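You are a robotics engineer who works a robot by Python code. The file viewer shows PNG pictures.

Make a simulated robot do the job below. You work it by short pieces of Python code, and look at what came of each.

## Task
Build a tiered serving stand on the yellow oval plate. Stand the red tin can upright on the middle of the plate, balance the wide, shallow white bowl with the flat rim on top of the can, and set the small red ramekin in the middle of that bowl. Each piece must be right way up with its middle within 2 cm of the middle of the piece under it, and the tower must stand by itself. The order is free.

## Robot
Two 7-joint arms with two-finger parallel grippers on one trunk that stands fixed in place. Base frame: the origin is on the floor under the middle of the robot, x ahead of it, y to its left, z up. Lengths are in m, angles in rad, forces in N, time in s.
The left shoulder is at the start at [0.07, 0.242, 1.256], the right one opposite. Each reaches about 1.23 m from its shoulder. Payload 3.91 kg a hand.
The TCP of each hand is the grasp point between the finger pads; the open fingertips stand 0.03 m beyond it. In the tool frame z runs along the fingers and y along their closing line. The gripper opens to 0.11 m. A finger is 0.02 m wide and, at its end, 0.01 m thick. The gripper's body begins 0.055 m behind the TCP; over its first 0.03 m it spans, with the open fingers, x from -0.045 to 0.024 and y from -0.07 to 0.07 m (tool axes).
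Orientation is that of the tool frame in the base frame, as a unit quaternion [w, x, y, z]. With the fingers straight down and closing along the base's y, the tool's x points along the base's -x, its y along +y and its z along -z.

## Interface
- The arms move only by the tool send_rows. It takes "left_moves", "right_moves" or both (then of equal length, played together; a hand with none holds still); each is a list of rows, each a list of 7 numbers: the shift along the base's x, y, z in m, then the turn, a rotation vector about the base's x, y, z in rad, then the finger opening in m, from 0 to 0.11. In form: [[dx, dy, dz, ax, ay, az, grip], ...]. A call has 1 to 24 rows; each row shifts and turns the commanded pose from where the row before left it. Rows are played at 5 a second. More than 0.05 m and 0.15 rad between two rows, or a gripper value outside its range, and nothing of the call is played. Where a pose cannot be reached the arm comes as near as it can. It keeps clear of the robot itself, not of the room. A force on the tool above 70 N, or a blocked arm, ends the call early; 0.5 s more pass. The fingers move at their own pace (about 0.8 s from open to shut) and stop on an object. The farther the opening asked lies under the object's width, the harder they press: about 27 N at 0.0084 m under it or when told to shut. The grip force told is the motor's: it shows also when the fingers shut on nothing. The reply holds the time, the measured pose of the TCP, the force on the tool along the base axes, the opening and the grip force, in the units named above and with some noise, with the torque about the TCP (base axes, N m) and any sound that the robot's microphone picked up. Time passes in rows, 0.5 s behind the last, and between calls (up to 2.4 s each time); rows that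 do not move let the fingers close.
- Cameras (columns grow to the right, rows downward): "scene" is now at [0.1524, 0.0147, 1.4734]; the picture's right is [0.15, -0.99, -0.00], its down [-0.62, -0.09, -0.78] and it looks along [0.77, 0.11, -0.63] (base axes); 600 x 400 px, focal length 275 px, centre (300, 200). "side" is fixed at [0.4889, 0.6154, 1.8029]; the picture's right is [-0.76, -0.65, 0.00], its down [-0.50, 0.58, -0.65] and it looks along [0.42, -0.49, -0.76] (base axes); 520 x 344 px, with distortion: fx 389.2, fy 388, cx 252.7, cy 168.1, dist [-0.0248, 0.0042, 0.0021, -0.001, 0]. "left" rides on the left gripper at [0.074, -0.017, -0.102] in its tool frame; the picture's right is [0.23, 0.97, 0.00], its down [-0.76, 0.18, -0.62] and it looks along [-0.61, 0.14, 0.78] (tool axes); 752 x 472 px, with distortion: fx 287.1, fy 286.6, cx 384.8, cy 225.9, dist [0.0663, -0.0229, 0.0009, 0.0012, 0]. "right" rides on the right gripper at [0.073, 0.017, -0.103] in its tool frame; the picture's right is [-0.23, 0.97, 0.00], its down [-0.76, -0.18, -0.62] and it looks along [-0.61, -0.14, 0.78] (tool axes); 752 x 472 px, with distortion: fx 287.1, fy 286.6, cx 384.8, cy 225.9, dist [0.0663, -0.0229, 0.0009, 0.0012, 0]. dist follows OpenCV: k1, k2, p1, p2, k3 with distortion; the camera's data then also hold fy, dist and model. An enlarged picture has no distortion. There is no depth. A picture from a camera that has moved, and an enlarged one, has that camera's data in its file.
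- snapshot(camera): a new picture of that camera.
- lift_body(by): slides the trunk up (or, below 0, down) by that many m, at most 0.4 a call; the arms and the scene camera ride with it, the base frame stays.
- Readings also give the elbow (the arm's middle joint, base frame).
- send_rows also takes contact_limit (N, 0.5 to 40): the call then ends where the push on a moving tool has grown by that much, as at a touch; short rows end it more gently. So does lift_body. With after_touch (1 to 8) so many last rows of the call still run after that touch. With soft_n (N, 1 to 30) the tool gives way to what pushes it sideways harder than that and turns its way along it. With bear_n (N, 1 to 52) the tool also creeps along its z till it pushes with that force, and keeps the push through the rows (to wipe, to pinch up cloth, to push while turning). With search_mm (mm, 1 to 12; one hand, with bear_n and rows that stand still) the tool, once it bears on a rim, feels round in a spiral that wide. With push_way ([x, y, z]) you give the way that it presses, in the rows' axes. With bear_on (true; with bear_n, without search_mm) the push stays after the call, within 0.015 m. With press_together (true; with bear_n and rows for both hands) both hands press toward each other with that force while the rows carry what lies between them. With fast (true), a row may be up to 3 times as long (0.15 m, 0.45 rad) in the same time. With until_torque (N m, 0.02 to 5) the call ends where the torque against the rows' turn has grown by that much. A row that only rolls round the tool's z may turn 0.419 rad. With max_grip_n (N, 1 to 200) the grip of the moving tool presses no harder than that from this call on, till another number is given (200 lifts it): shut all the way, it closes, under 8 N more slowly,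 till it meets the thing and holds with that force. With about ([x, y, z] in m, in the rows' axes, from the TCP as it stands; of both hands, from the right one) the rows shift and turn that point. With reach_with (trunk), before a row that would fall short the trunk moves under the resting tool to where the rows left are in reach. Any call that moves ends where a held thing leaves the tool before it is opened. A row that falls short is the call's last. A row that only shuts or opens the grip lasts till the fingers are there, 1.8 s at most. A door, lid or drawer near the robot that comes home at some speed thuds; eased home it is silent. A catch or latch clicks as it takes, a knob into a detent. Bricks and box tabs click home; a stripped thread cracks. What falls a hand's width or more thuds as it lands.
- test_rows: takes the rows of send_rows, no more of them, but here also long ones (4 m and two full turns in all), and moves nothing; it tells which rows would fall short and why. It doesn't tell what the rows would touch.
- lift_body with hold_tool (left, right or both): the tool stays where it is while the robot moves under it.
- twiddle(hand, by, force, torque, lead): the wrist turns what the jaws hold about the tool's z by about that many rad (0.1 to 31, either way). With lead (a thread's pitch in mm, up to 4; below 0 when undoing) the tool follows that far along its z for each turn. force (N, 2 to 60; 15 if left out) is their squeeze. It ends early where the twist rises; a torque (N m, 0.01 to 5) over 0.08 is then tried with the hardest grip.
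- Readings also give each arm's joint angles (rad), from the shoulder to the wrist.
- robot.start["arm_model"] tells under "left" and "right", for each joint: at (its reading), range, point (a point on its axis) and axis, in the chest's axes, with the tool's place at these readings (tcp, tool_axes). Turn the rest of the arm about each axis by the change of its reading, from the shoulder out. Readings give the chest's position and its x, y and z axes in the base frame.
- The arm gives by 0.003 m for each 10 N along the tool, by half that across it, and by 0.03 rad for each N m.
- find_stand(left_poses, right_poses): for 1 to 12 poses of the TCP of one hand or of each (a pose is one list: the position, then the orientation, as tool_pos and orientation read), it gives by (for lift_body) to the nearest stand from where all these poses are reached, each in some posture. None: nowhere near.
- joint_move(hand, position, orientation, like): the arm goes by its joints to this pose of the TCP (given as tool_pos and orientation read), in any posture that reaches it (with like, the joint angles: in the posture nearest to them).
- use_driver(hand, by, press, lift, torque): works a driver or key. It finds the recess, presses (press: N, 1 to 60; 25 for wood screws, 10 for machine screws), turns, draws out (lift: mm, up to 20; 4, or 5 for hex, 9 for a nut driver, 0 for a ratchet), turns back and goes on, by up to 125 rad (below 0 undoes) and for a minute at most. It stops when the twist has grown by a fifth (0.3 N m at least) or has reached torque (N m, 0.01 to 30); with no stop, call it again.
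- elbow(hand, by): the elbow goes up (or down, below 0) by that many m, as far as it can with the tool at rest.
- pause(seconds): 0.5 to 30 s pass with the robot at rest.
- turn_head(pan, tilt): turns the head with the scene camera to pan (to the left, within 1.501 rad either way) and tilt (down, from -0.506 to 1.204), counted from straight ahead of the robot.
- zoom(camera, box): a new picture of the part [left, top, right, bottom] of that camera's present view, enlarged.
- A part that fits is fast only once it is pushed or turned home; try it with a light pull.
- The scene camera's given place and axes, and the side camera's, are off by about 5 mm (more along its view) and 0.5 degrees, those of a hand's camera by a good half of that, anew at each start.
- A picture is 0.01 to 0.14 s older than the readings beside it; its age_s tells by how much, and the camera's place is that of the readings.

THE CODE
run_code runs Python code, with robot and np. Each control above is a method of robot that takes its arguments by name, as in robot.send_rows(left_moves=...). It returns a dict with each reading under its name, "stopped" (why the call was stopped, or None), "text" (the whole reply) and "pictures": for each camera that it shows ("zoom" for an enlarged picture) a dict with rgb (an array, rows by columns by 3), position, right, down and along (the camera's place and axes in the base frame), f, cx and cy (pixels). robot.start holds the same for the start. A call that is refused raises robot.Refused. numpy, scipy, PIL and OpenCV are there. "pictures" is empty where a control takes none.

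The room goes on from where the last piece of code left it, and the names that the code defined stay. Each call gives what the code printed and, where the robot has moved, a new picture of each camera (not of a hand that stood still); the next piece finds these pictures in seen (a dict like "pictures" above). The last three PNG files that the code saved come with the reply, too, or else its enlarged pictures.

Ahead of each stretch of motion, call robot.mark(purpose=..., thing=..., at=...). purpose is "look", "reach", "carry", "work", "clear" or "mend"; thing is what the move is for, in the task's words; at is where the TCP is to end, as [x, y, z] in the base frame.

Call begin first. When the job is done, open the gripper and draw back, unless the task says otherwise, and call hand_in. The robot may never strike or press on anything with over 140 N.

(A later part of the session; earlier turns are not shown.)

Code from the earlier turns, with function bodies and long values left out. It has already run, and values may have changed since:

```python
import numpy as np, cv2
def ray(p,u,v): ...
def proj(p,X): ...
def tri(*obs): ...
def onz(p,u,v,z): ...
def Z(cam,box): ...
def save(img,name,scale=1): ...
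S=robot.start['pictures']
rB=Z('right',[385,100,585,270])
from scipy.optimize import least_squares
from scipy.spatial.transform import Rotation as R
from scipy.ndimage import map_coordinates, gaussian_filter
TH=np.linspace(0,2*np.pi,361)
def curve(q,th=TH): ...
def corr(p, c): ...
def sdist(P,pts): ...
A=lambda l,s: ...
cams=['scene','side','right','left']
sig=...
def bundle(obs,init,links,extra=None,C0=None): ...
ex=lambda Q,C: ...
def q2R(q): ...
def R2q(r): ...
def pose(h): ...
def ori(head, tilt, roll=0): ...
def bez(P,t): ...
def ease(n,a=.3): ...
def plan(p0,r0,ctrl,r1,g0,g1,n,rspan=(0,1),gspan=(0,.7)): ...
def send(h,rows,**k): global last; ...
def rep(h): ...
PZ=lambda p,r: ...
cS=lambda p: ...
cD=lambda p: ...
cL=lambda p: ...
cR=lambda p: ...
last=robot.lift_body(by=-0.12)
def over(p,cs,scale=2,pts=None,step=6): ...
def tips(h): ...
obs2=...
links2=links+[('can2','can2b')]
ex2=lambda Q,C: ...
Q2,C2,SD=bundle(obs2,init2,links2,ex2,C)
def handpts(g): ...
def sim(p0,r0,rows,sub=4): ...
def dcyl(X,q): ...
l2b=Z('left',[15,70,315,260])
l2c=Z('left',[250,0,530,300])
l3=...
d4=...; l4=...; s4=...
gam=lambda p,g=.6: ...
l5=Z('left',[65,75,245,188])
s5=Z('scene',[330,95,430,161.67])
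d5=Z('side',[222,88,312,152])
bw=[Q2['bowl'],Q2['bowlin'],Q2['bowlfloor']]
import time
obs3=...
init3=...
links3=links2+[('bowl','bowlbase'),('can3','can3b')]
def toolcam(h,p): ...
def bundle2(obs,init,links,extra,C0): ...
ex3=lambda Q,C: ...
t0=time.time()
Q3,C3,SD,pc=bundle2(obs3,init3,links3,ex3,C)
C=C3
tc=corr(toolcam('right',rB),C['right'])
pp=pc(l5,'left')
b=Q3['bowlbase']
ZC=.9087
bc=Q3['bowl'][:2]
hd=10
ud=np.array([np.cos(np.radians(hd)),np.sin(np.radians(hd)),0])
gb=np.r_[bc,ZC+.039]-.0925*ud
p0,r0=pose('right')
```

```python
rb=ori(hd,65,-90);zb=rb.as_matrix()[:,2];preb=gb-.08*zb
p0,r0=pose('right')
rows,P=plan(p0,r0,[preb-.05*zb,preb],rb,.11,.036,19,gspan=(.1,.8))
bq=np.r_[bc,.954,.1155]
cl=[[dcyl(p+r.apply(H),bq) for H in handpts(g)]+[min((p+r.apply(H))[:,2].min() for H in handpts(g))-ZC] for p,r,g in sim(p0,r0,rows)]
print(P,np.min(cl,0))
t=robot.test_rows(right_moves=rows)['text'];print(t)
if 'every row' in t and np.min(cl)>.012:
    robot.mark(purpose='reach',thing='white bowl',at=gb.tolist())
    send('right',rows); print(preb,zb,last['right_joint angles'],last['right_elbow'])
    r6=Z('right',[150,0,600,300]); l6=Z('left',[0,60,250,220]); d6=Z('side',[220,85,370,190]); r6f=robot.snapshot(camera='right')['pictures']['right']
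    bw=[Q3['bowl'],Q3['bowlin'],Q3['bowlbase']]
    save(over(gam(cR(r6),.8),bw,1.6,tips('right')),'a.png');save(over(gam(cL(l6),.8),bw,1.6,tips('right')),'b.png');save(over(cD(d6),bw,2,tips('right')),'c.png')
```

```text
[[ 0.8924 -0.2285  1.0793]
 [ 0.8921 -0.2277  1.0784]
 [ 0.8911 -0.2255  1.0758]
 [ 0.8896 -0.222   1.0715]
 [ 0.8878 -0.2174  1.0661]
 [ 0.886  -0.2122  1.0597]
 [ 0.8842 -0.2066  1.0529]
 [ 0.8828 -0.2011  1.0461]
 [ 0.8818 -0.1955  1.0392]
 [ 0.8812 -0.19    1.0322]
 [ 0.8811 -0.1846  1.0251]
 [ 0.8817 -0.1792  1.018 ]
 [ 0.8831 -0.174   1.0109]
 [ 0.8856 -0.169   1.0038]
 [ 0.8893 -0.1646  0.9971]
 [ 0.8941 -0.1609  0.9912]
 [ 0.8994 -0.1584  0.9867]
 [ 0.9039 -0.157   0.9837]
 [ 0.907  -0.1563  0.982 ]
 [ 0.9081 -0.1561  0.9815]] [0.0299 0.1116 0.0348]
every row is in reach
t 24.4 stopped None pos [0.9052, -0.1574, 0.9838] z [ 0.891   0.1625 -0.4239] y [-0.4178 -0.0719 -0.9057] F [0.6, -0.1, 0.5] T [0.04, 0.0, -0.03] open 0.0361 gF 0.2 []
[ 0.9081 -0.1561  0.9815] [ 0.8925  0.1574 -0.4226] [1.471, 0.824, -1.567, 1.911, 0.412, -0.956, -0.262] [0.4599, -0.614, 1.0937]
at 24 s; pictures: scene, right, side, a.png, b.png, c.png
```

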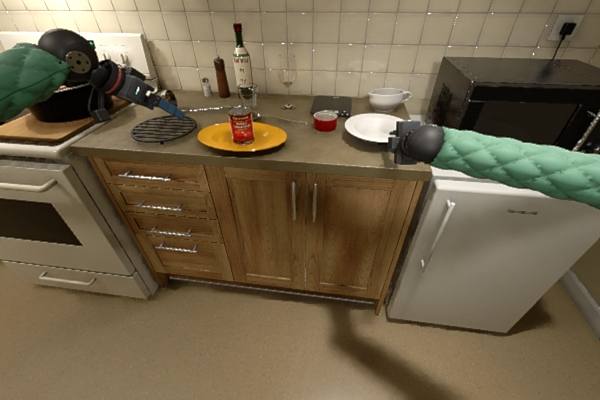

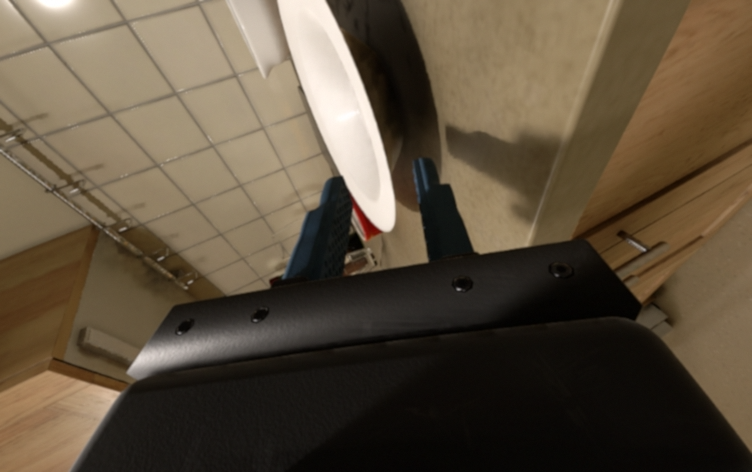

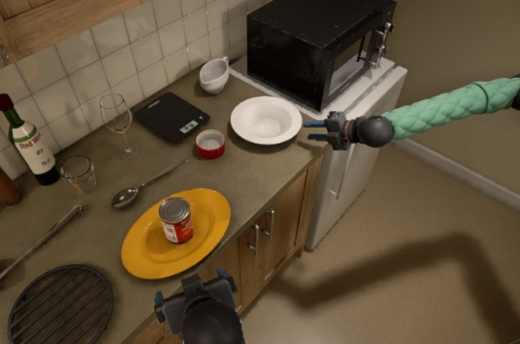

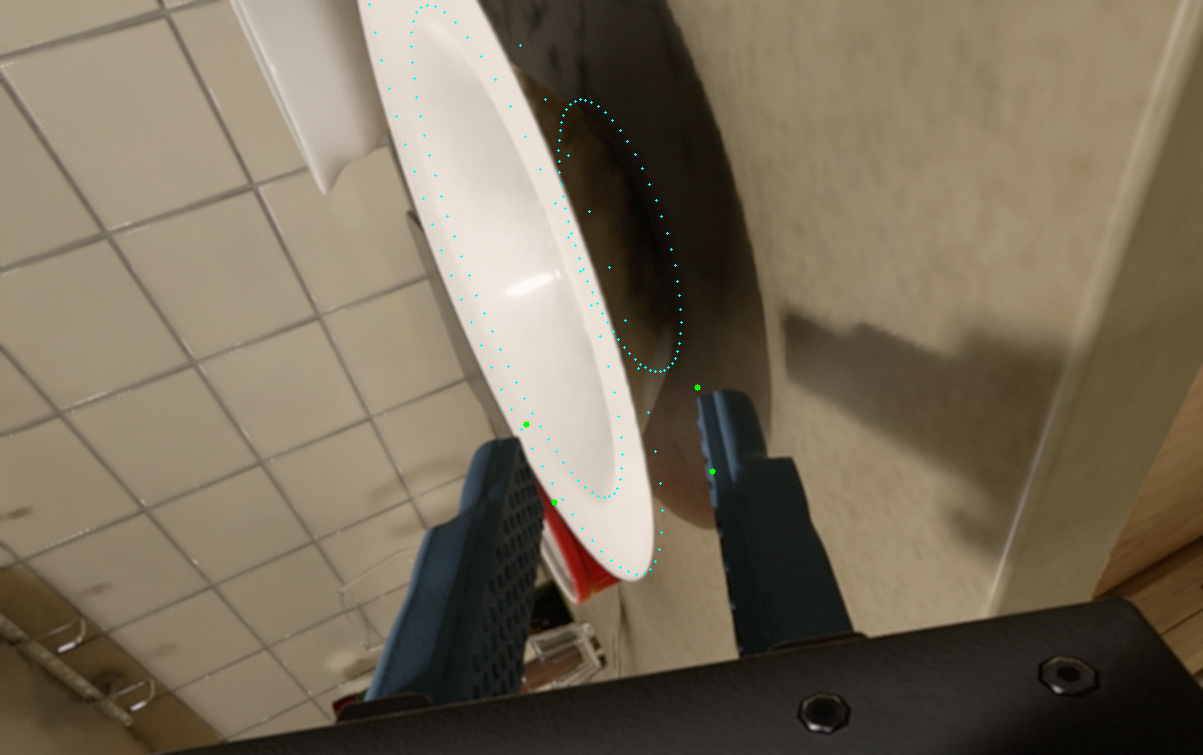

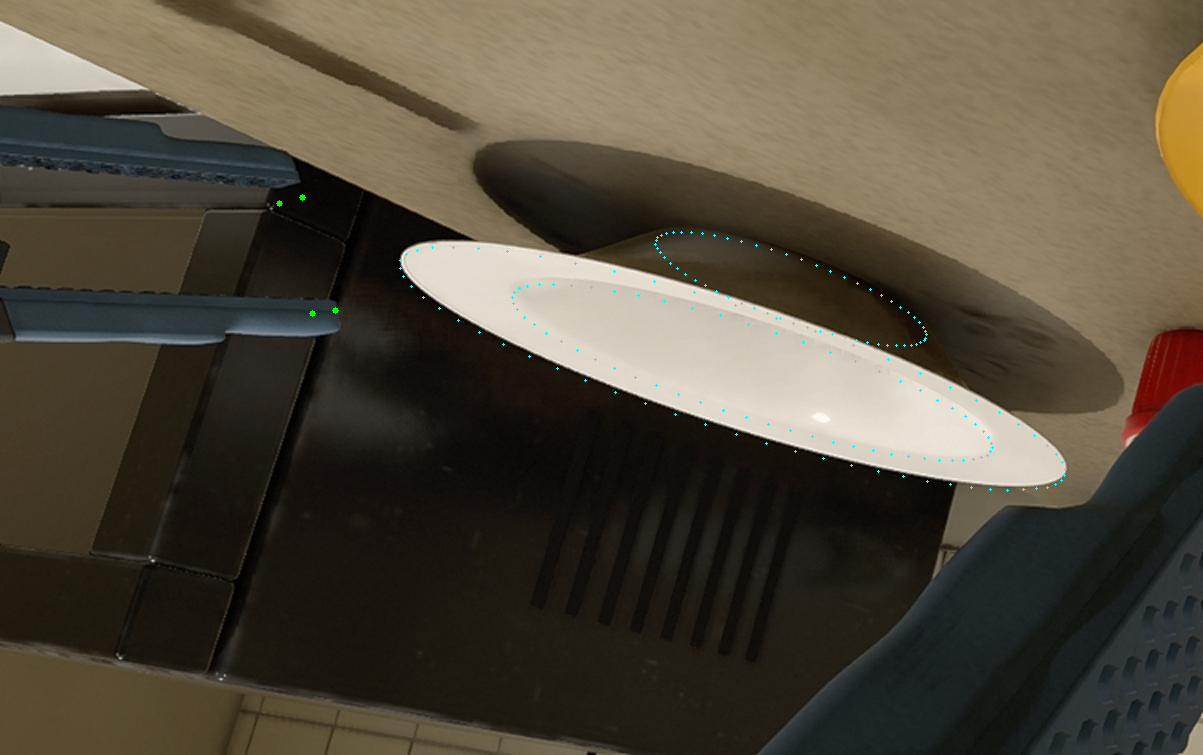

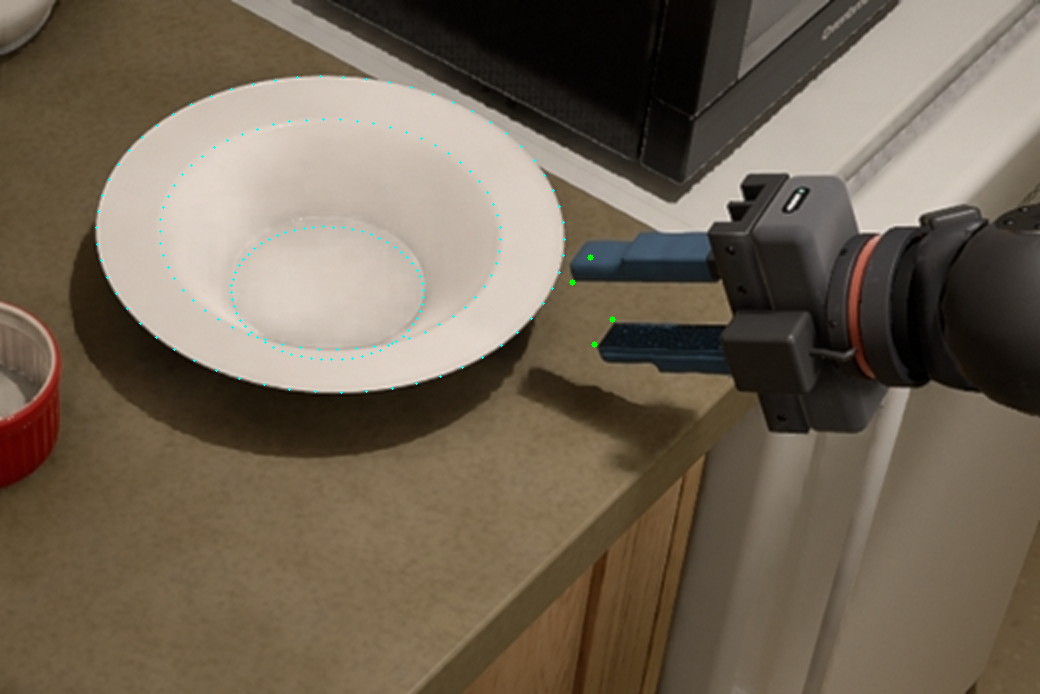

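```python
for i in range(3):
    sn=robot.snapshot(camera='right');print(sn['text'][:300].replace('\n',' | '),sn.get('right_tool_pos'),sn['pictures']['right']['position'])
print(r6['position'],r6f['position'],seen['right']['position'])
obs4=obs3+[('bowl','right',r6,A([(360,15),(383,120),(420,230),(470,340),(515,428),(580,537),(632,581),(654,535),(640,430),(604,305),(560,180),(515,70),(485,10)],1.6)),
('bowl','left',l6,A([(399,261),(420,243),(480,241),(600,259),(750,301),(900,355),(1020,417),(1067,468),(1010,487),(900,473),(750,434),(600,381),(470,320)],1.6))]
tr=toolcam('right',rB);tl=toolcam('left',l4);tr6=toolcam('right',r6)
def ex4(Q,C):
    a=(proj(corr(tr,C['right']),[[.01,.055,.03],[-.01,.055,.03]])-A([(617,196),(619,345)],1.6)).ravel()/4
    b=(proj(corr(tl,C['left']),[[.01,-.055,.03],[-.01,-.055,.03],[.01,.055,.03],[-.01,.055,.03]])-A([(184,221),(183,366),(1041,403),(981,514)],1.6)).ravel()/5
    c=(proj(corr(tr6,C['right']),[[.01,-.018,.03],[.01,.018,.03]])-A([(518,437),(699,396)],1.6)).ravel()/3
    return np.r_[ex3(Q,C),a,b,c]
Q4,C4,SD,pc=bundle2(obs4,{k:list(v) for k,v in Q3.items()},links3,ex4,C)
for n in Q4: print(n,Q4[n],SD[n][:3])
print(C4,ex4(Q4,C4)[-16:]);C=C4
```

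```text
taken None [ 0.8198 -0.2472  1.0119]
taken None [ 0.8198 -0.2472  1.0119]
taken None [ 0.8198 -0.2472  1.0119]
[ 0.8198 -0.2472  1.0119] [ 0.8198 -0.2472  1.0119] [ 0.8198 -0.2472  1.0119]
rms 0.6855669778780623 [('bowlin', 'scene', 1.4), ('bowlin', 'side', 1.2), ('can', 'right', 1.4), ('platef', 'scene', 1.5), ('can2', 'right', 1.9), ('ram', 'right', 1.8), ('plate', 'left', 1.4), ('ram', 'left', 2.5), ('bowl', 'right', 1.2)]
bowl [ 1.0706 -0.1265  0.9533  0.1151] [0.0007 0.0005 0.0006]
bowlfloor [ 1.0705 -0.1264  0.9146  0.0489] [0.0007 0.0006 0.0007]
bowlin [ 1.0706 -0.1265  0.9504  0.0841] [0.0007 0.0006 0.0007]
can [0.9357 0.0903 1.0171 0.0375] [0.0007 0.0005 0.0006]
canb [0.9357 0.0905 0.9082 0.0368] [0.0007 0.0006 0.0007]
ram [1.1387 0.0605 0.9538 0.045 ] [0.0008 0.0006 0.0007]
ramb [1.1388 0.0607 0.9073 0.0408] [0.0009 0.0006 0.0009]
plate [ 0.9844  0.3359  0.9347  0.1083  0.1565 -0.0593] [0.0009 0.0006 0.0006]
platef [ 0.9844  0.3357  0.9149  0.0614  0.0902 -0.0592] [0.0009 0.0006 0.0007]
can2 [0.9626 0.0295 1.0175 0.0373] [0.0007 0.0005 0.0006]
can2b [0.9625 0.0297 0.9084 0.0369] [0.0007 0.0005 0.0007]
bowlbase [ 1.0706 -0.1265  0.9082  0.0487] [0.0007 0.0006 0.0007]
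can3 [0.9837 0.3319 1.023  0.038 ] [0.0009 0.0006 0.0006]
can3b [0.9837 0.3317 0.9139 0.0368] [0.001  0.0006 0.0007]
{'scene': array([ 0.003 , -0.0021, -0.0043, -0.003 , -0.0008,  0.0072]), 'side': array([-0.002 ,  0.0002,  0.0006,  0.0055, -0.0003, -0.0048]), 'right': array([ 0.0028, -0.001 , -0.0055,  0.002 , -0.0015,  0.0021]), 'left': array([-0.0003, -0.0038, -0.0005,  0.005 ,  0.0034,  0.0023])} [-0.6455 -0.8615 -0.4408  0.1578  0.6941 -0.0623  0.796  -0.3128 -0.5776
 -0.4774 -0.8104  0.2058  0.8723 -1.0536 -1.101  -0.2401]
at 24 s; pictures: none, as the robot has not moved
```

```python
def camM(p): return np.stack([p['right'],p['down'],p['along']],1)
def mapto(a,b,X): return b['position']+camM(b)@np.linalg.solve(camM(a),X-a['position'])
p0,r0=pose('right')
ptrue=mapto(cR(r6),pc(r6,'right'),p0);print(p0,ptrue)
tp=tips('right');print(tp)
print(tri((pc(l6,'left'),300/1.6,181/1.6),(cD(d6),598/2,347/2)),tri((pc(l6,'left'),335/1.6,300/1.6),(cD(d6),574/2,281/2)))
bc=Q4['bowl'][:2];ZC=.9082
gb=np.r_[bc,ZC+.0392]-.0925*ud;print(gb,gb-ptrue)
```

```text
[ 0.9052 -0.1574  0.9838] [ 0.9049 -0.1572  0.9827]
[[ 0.9377 -0.1414  0.9875]
 [ 0.9226 -0.144   0.9548]
 [ 0.9412 -0.1611  0.9874]
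 [ 0.9262 -0.1637  0.9547]]
(array([ 0.922 , -0.145 ,  0.9514]), [np.float64(0.00032483211444419977), np.float64(0.00032483211444435915)]) (array([ 0.9382, -0.1425,  0.9857]), [np.float64(0.0001486461097202508), np.float64(0.00014864610972008214)])
[ 0.9795 -0.1425  0.9474] [ 0.0746  0.0147 -0.0353]
at 24 s; pictures: none, as the robot has not moved
```

```python
pt=np.array([.9052,-.1574,.982])
rows,P=plan(pt,r0,[gb],r0,.036,.024,8,gspan=(.45,.9))
send('right',rows,contact_limit=5)
r7=Z('right',[200,0,620,300]); l7=Z('left',[0,50,250,210]); d7=Z('side',[220,85,370,190])
bw=[Q4['bowl'],Q4['bowlin'],Q4['bowlbase']]
save(over(gam(cR(r7),.7),bw,1.6,tips('right')),'a.png');save(over(gam(cL(l7),.7),bw,1.6,tips('right')),'b.png');save(over(cD(d7),bw,2,tips('right')),'c.png')
```

```text
t 28.4 stopped None pos [0.9791, -0.1428, 0.9483] z [ 0.8897  0.1599 -0.4276] y [-0.4212 -0.0737 -0.904 ] F [0.2, -0.4, 0.0] T [-0.02, 0.02, 0.01] open 0.023 gF 0.0 []
at 28 s; pictures: scene, right, side, a.png, b.png, c.png
```

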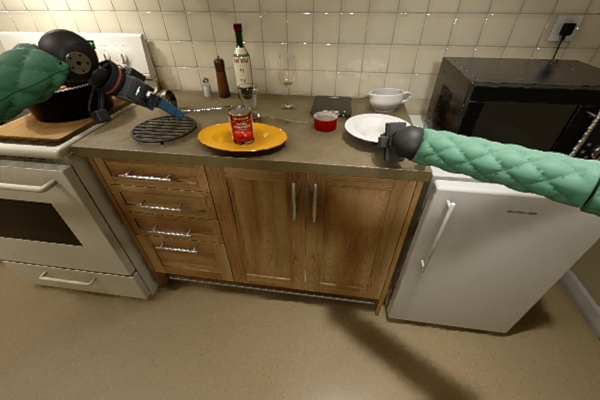

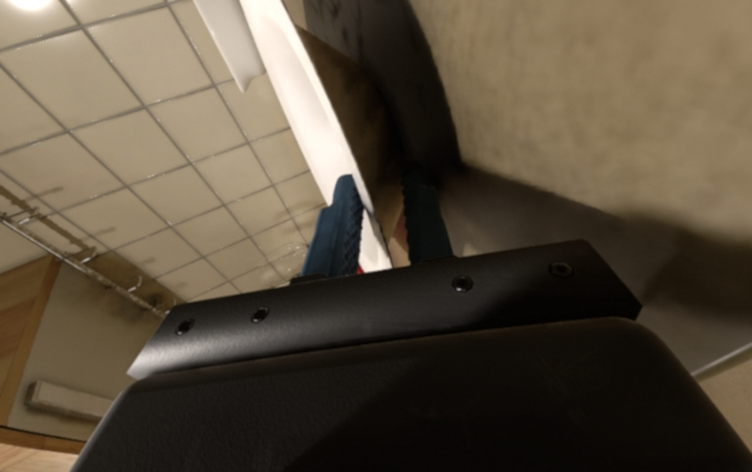

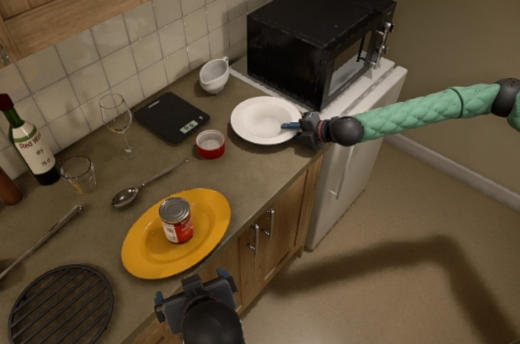

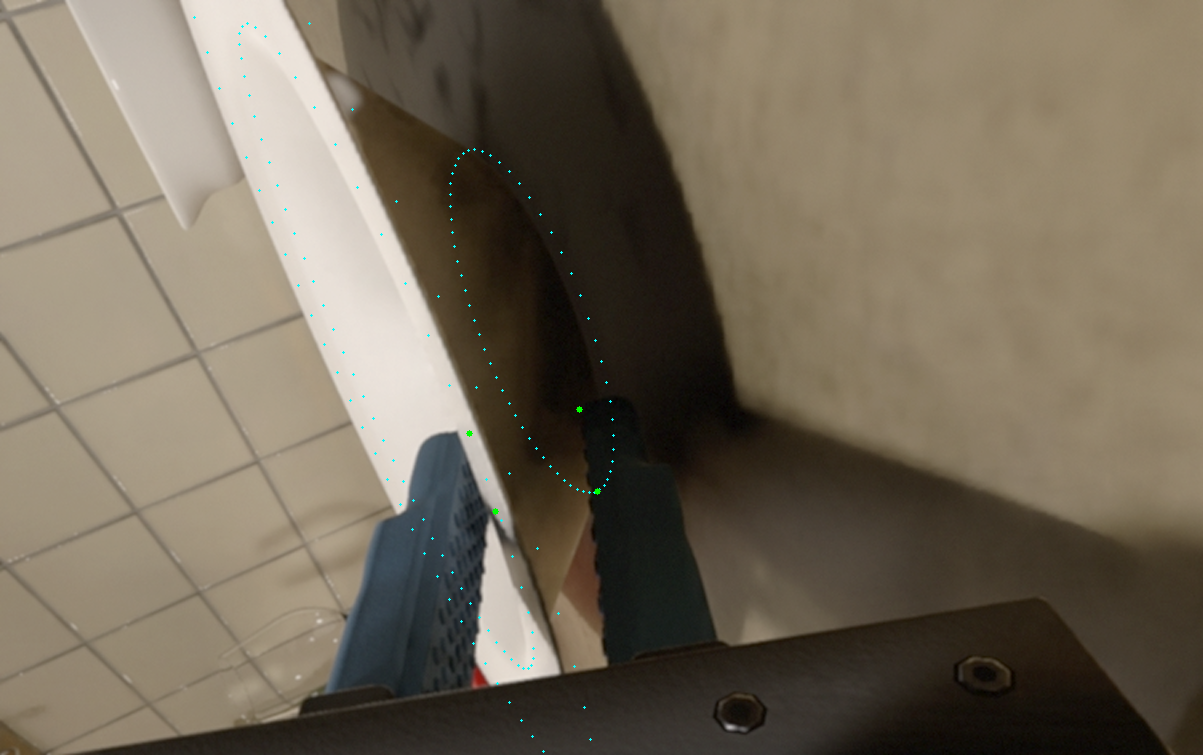

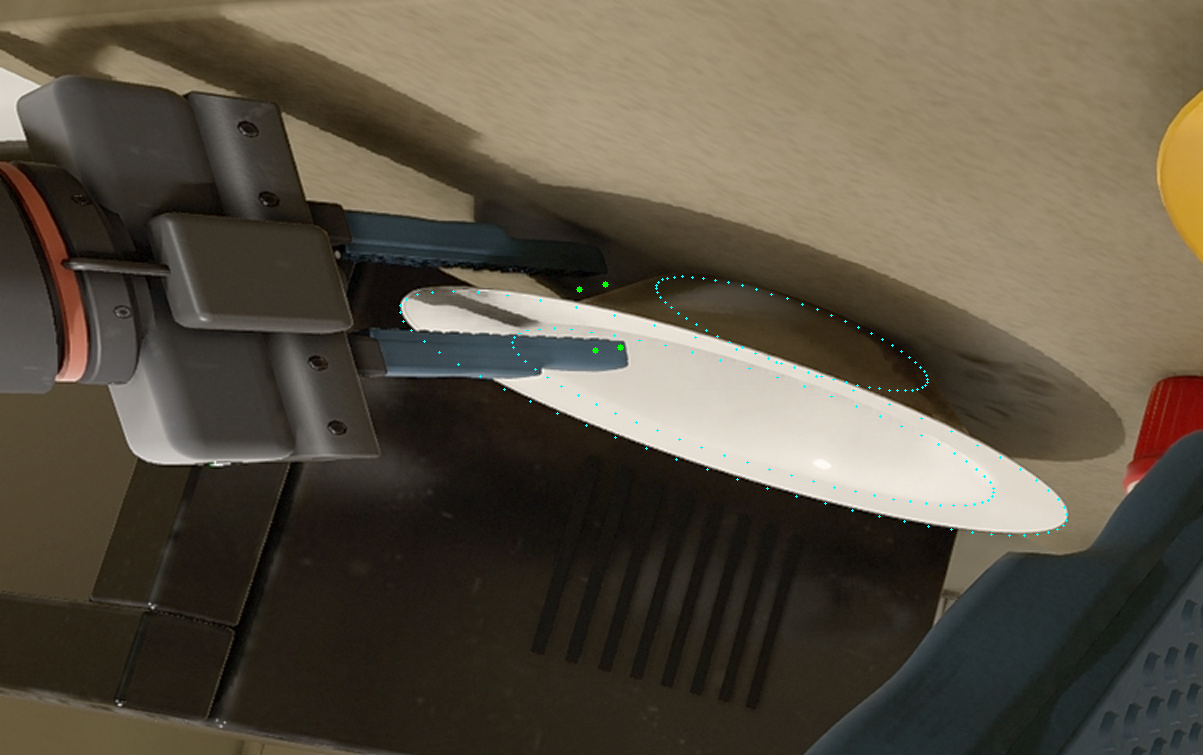

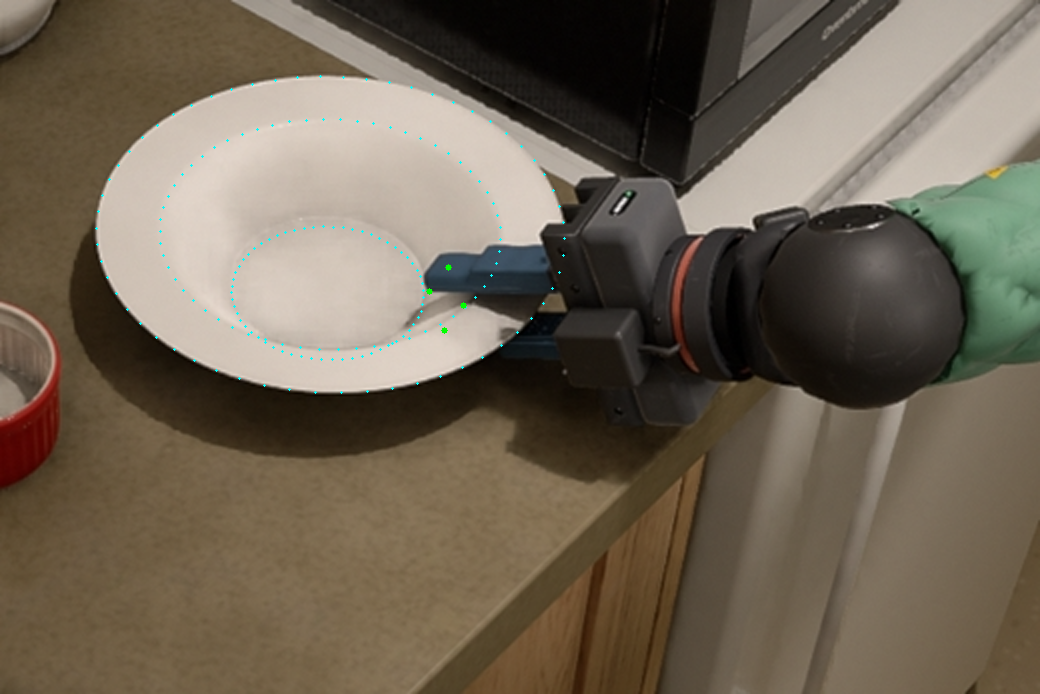

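```python
send('right',[[0,0,.0015,0,0,0,0.],[0,0,0,0,0,0,0.]])
r8=Z('right',[200,0,620,300]); l8=Z('left',[0,50,250,210]); d8=Z('side',[220,85,370,190])
save(over(gam(cR(r8),.7),bw,1.6,tips('right')),'a.png');save(over(gam(cL(l8),.7),bw,1.6,tips('right')),'b.png');save(over(cD(d8),bw,2,tips('right')),'c.png')
```

```text
t 29.9 stopped None pos [0.9795, -0.1424, 0.9503] z [ 0.8824  0.1617 -0.4419] y [-0.4349 -0.0786 -0.8971] F [0.2, 0.1, 0.2] T [-0.08, 0.46, 0.01] open 0.0124 gF 26.8 []
at 30 s; pictures: scene, right, side, a.png, b.png, c.png
```

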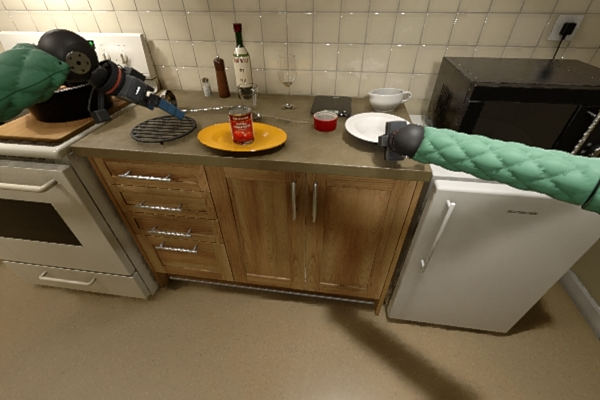

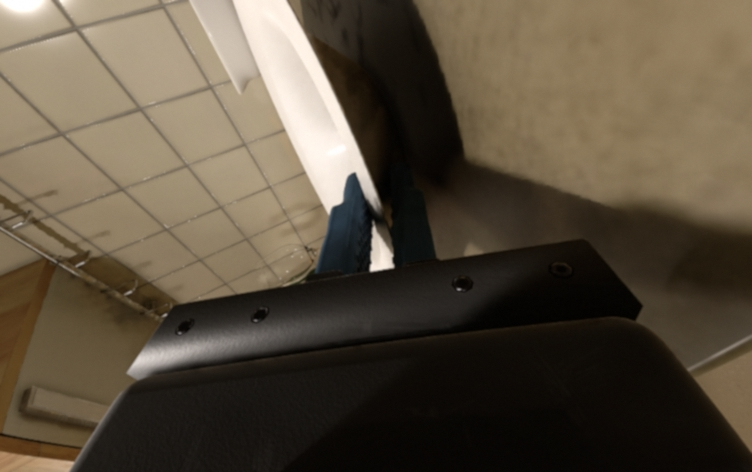

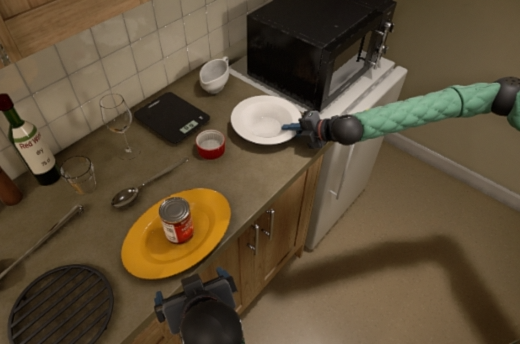

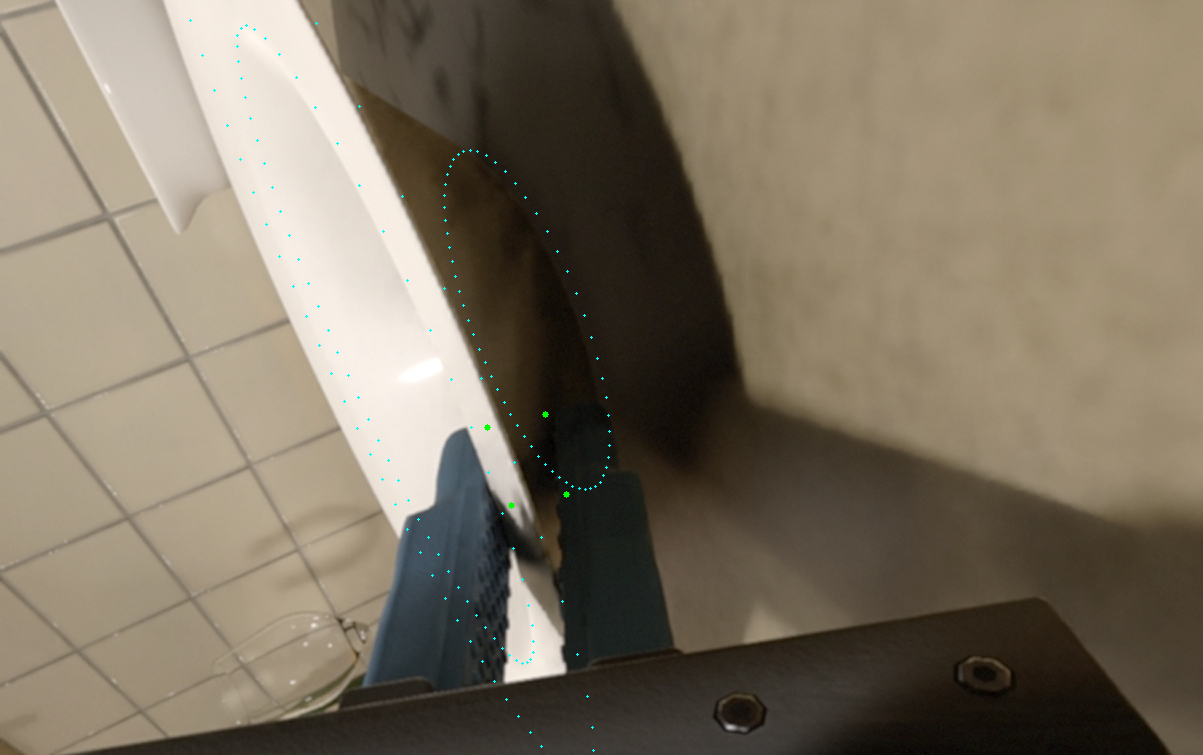

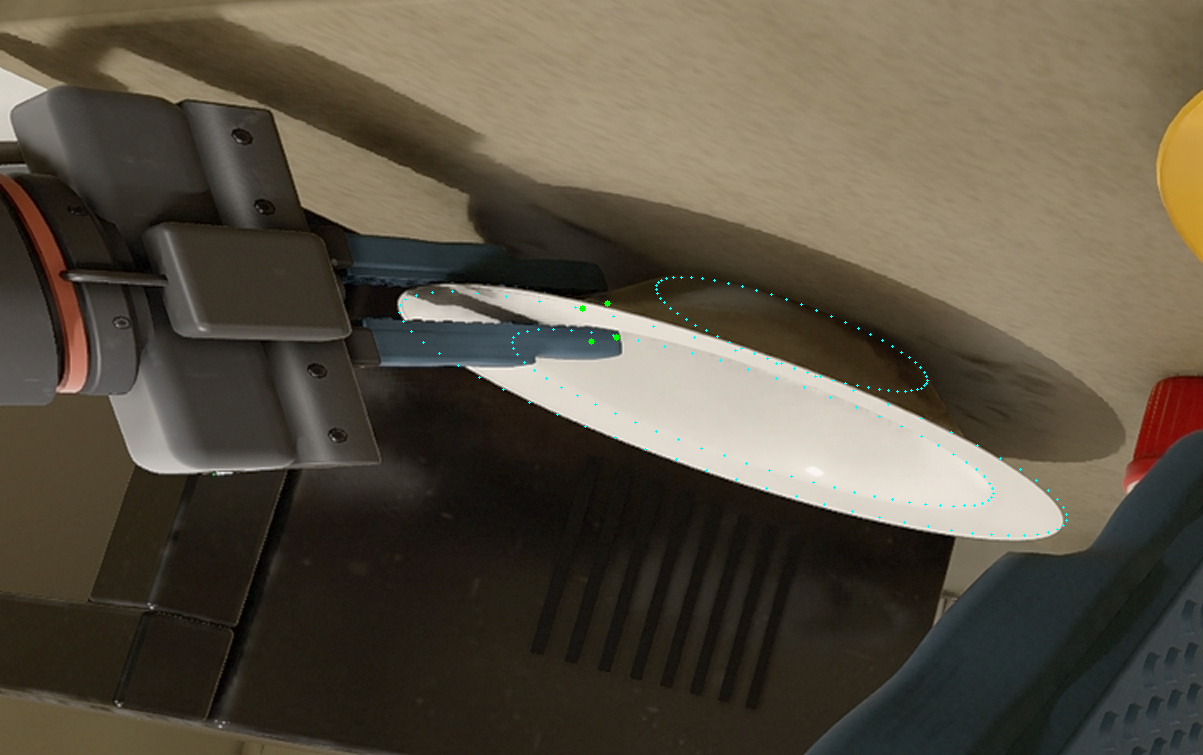

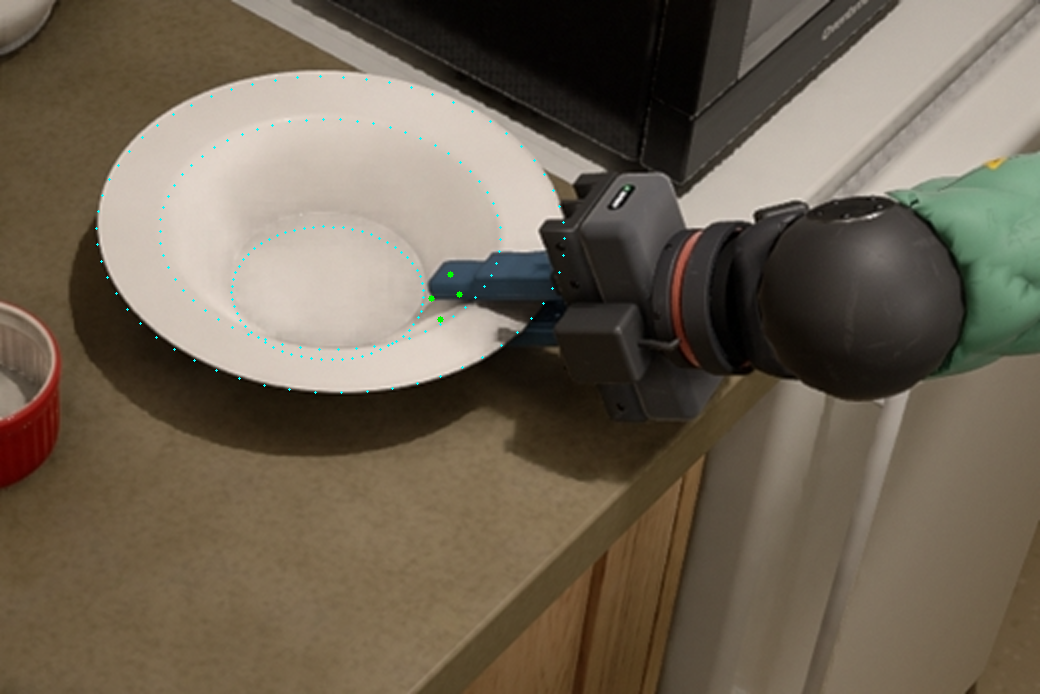

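```python
cc=Q4['can3'][:2]
hd2=30;ud2=np.array([np.cos(np.radians(hd2)),np.sin(np.radians(hd2)),0])
pb=np.r_[cc,.9503+.115]-.0915*ud2
robot.mark(purpose='carry',thing='white bowl',at=pb.tolist())
p0,r0=pose('right')
rows,P=plan(p0,r0,[p0+[0,0,.025]],r0,0,0,5)
send('right',rows)
r9=Z('right',[200,0,620,300]); l9=Z('left',[0,60,250,220]); d9=Z('side',[220,80,370,185])
bw9=[q+[0,0,.025,0] for q in bw]
save(over(gam(cR(r9),.7),bw9,1.6,tips('right')),'a.png');save(over(gam(cL(l9),.7),bw9,1.6,tips('right')),'b.png');save(over(cD(d9),bw9,2,tips('right')),'c.png')
```

```text
t 31.3 stopped None pos [0.98, -0.1413, 0.9756] z [ 0.8883  0.1614 -0.4299] y [-0.4231 -0.0763 -0.9029] F [-0.5, 0.6, -5.4] T [-0.08, 0.47, -0.03] open 0.0124 gF 26.6 []
at 31 s; pictures: scene, right, side, a.png, b.png, c.png
```

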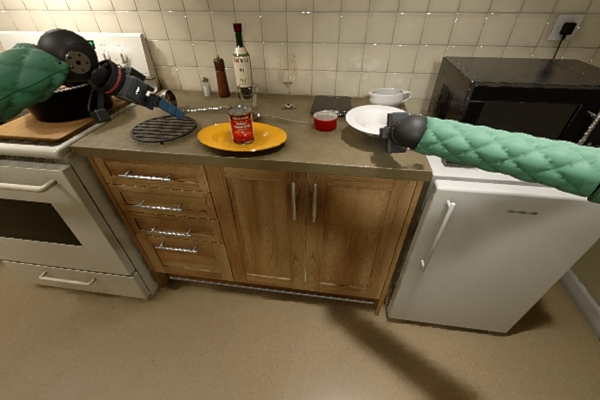

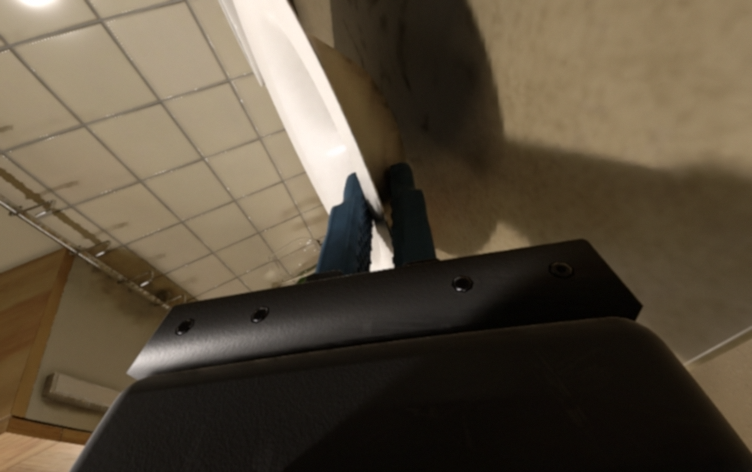

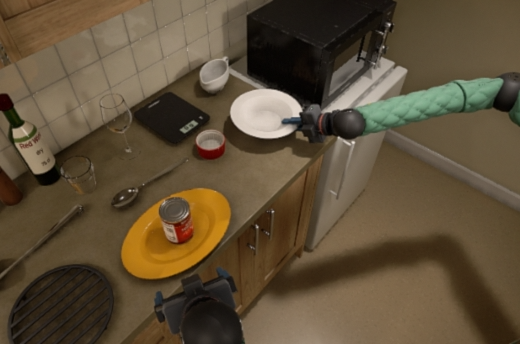

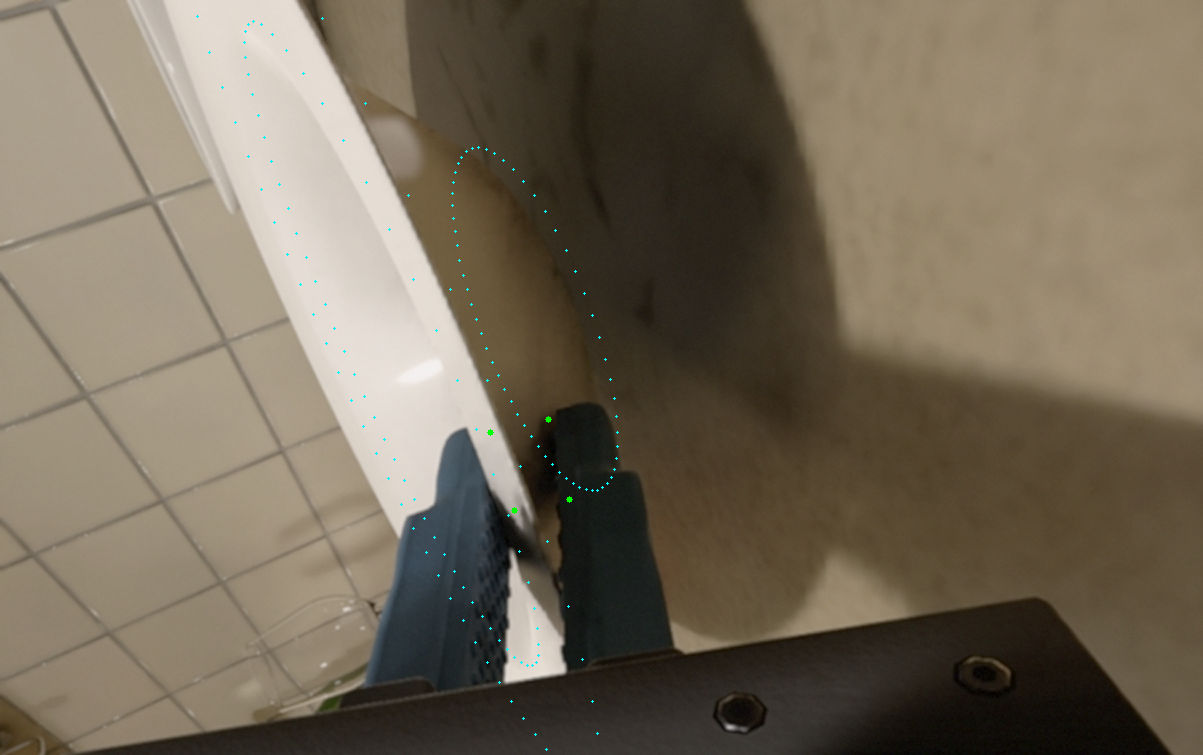

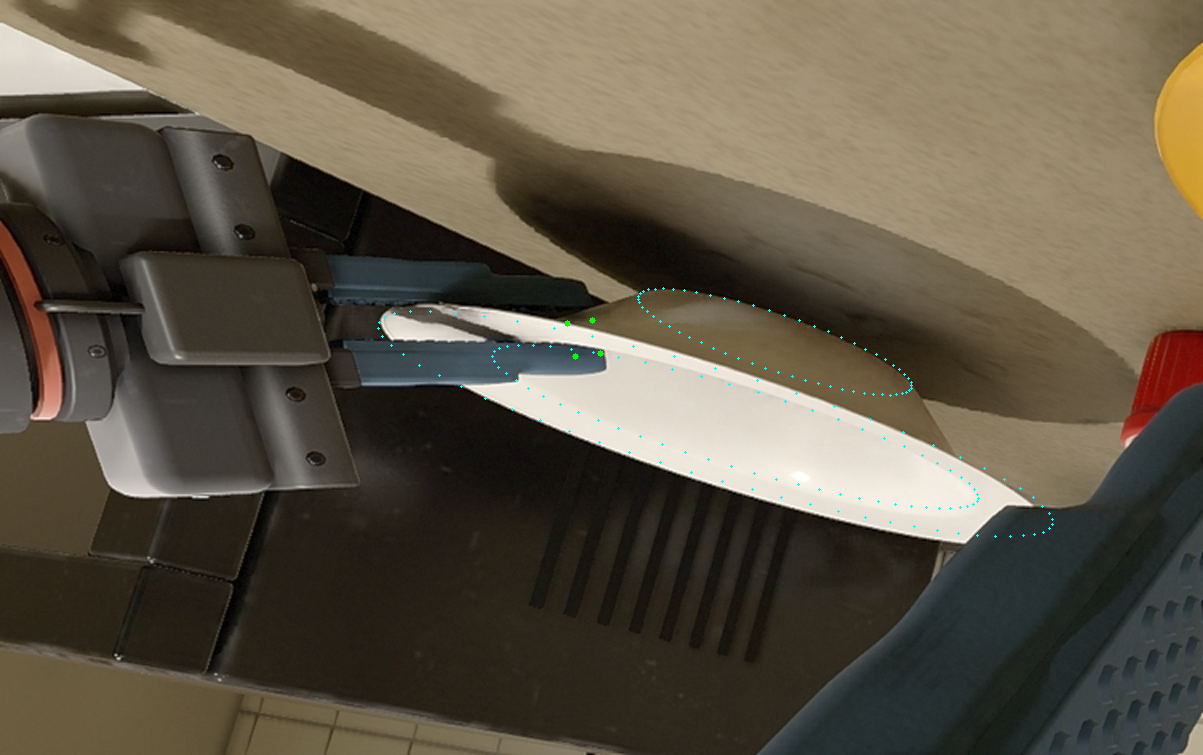

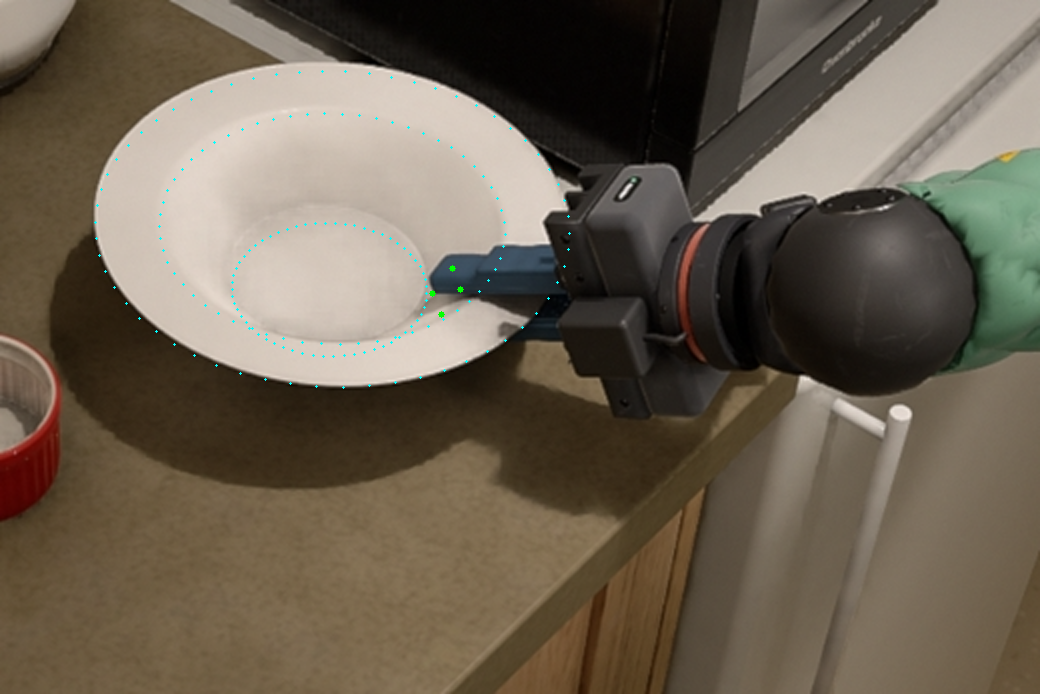

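```python
Lfix=pc(l6,'left')
fixL=lambda p:dict(p,**{k:Lfix[k] for k in('position','right','down','along')})
def ring(x,r,dz=0,th=TH):
    return x[:3]+R.from_rotvec([x[3],x[4],0]).apply(np.stack([r*np.cos(th),r*np.sin(th),dz+0*th],1))
def edges(p,X,w=8,thr=6,chan=None):
    g=gaussian_filter(p['rgb'][...,2].astype(float) if chan is None else chan,.8);U=proj(p,X);c=U.mean(0)
    T=np.roll(U,-1,0)-np.roll(U,1,0);N=np.stack([T[:,1],-T[:,0]],1);N/=np.linalg.norm(N,axis=1)[:,None]+1e-9
    N*=np.sign(((U-c)*N).sum(1))[:,None];s=np.arange(-w,w+.01,.25);out=[]
    for u,n in zip(U,N):
        if not(w<u[0]<g.shape[1]-w and w<u[1]<g.shape[0]-w): continue
        v=map_coordinates(g,[u[1]+s*n[1]-.5,u[0]+s*n[0]-.5],order=1);d=-np.gradient(v,.25);k=d.argmax()
        if d[k]>thr and 2<k<len(s)-3: out.append(u+s[k]*n)
    return np.array(out)
def fitring(pics,x0,r):
    x=np.array(x0,float)
    for w in(10,5,3):
        E=[edges(p,ring(x,r,th=TH[:-1:4]),w) for p in pics]
        f=lambda x:np.concatenate([sdist(proj(p,ring(x,r)),e) for p,e in zip(pics,E) if len(e)])
        x=least_squares(f,x,loss='cauchy',f_scale=1,x_scale=.01).x
    print('n',[len(e) for e in E],'med',[round(float(np.median(abs(sdist(proj(p,ring(x,r)),e)))),2) for p,e in zip(pics,E) if len(e)],x[:3],'tilt deg',np.degrees(x[3:]))
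    return x
x7=fitring([cD(d7),fixL(l7)],[*Q4['bowl'][:3],0,0],.1151)
x9=fitring([cD(d9),fixL(l9)],[*(Q4['bowl'][:3]+[0,0,.028]),0,-.02],.1151)
x7r=fitring([cD(d7),fixL(l7),cR(r7)],x7,.1151)
x9r=fitring([cD(d9),fixL(l9),cR(r9)],x9,.1151)
d9c=Z('side',[110,170,245,285]);save(over(cD(d9c),[Q4['plate'],Q4['can3']],2),'a.png')
```

```text
n [83, 85] med [0.02, 0.23] [ 1.0702 -0.1258  0.9538] tilt deg [ 0.0244 -0.1079]
n [84, 68] med [0.03, 0.22] [ 1.0703 -0.126   0.9819] tilt deg [-0.008  -2.0058]
n [82, 85, 34] med [0.28, 0.78, 0.87] [ 1.0693 -0.1245  0.9549] tilt deg [-0.0573 -0.2347]
n [84, 68, 36] med [0.26, 0.49, 0.78] [ 1.07   -0.1252  0.9824] tilt deg [ 0.0339 -2.1397]
at 31 s; pictures: a.png
```

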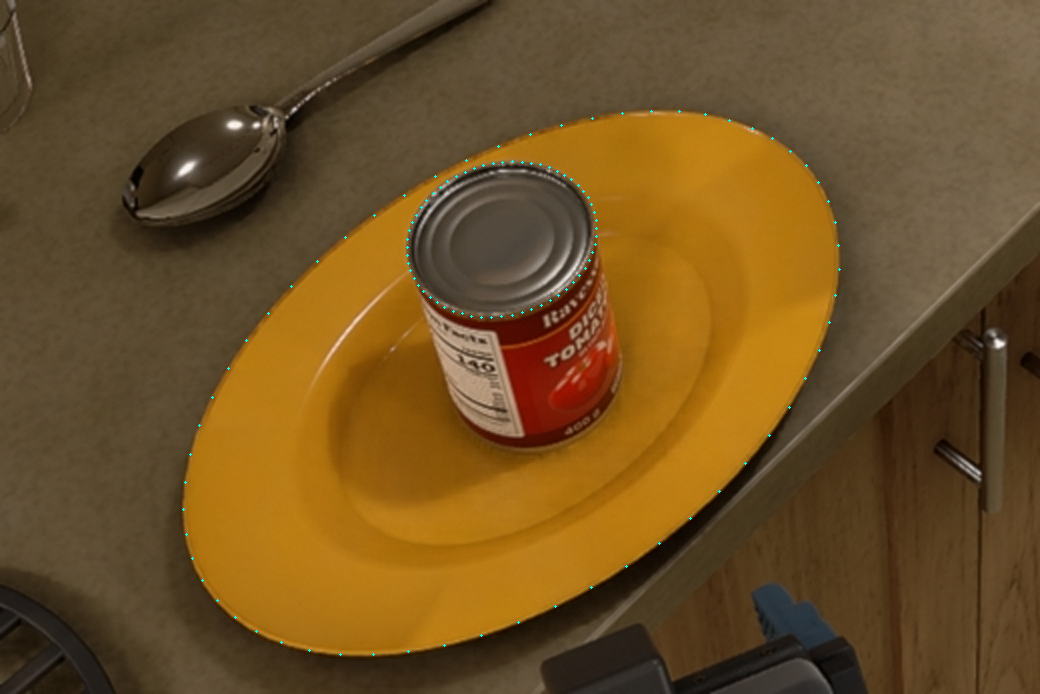

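```python
p0,r0=pose('right')
dR=R.from_euler('z',20,degrees=True)*R.from_rotvec([0,np.radians(2.0),0])
tgt=np.r_[cc,1.023+.0451+.014]
goal=tgt-dR.apply(x9[:3]-p0)
rows,P=plan(p0,r0,[p0+[0,.01,.135],goal+[0,-.03,.06],goal],dR*r0,0,0,22,rspan=(.1,.9))
BP=np.concatenate([ring(x9,r,dz,TH[::10]) for r,dz in[(.115,-.002),(.1,-.003),(.087,-.005),(.07,-.023),(.049,-.045),(.025,-.045)]]);BP=r0.inv().apply(BP-p0)
cl=[[dcyl(p+r.apply(BP),Q4['can3']),dcyl(p+r.apply(BP),Q4['ram'])]+[dcyl(p+r.apply(H),Q4['can3']) for H in handpts(.014)] for p,r,g in sim(p0,r0,rows)]
print(P,np.min(cl,0),goal)
t=robot.test_rows(right_moves=rows)['text'];print(t)
if 'every row' in t and np.min(cl)>.012:
    send('right',rows)
    l10=Z('left',[210,70,510,280]); d10=Z('side',[95,130,265,260]); s10=Z('scene',[195,75,305,160])
    x10=fitring([cD(d10),fixL(l10),cS(s10)],[*tgt,0,0],.1151)
    cs_=[np.r_[tgt,.1151],Q4['can3']]
    save(over(gam(cS(s10),.8),cs_,2),'a.png');save(over(gam(fixL(l10),.8),cs_,1.6),'b.png');save(over(cD(d10),cs_,2),'c.png')
```

```text
[[ 0.98   -0.1413  0.9756]
 [ 0.98   -0.141   0.979 ]
 [ 0.9798 -0.1391  0.9888]
 [ 0.9788 -0.1333  1.0037]
 [ 0.9768 -0.1215  1.021 ]
 [ 0.9735 -0.1035  1.0382]
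 [ 0.9693 -0.0809  1.0535]
 [ 0.9646 -0.0558  1.0663]
 [ 0.9597 -0.0297  1.0768]
 [ 0.9547 -0.0029  1.0854]
 [ 0.9496  0.0244  1.0925]
 [ 0.9444  0.0519  1.0981]
 [ 0.9392  0.0797  1.1026]
 [ 0.934   0.1076  1.1059]
 [ 0.9289  0.1357  1.108 ]
 [ 0.9237  0.1638  1.1088]
 [ 0.9187  0.1919  1.1083]
 [ 0.9139  0.219   1.106 ]
 [ 0.9098  0.2434  1.1019]
 [ 0.9066  0.2635  1.096 ]
 [ 0.9046  0.2776  1.0887]
 [ 0.9039  0.2848  1.0819]
 [ 0.9039  0.2865  1.079 ]] [0.0141 0.0478 0.0443 0.1286] [0.9039 0.2865 1.079 ]
every row is in reach
t 36.1 stopped None pos [0.9039, 0.286, 1.0776] z [ 0.769   0.449  -0.4549] y [-0.3973 -0.2218 -0.8905] F [-0.4, -0.1, -4.5] T [-0.25, 0.42, 0.0] open 0.0124 gF 26.8 []
n [85, 71, 42] med [0.24, 0.45, 0.78] [0.9829 0.3309 1.0834] tilt deg [ 0.2549 -0.2386]
at 36 s; pictures: scene, right, side, a.png, b.png, c.png
```

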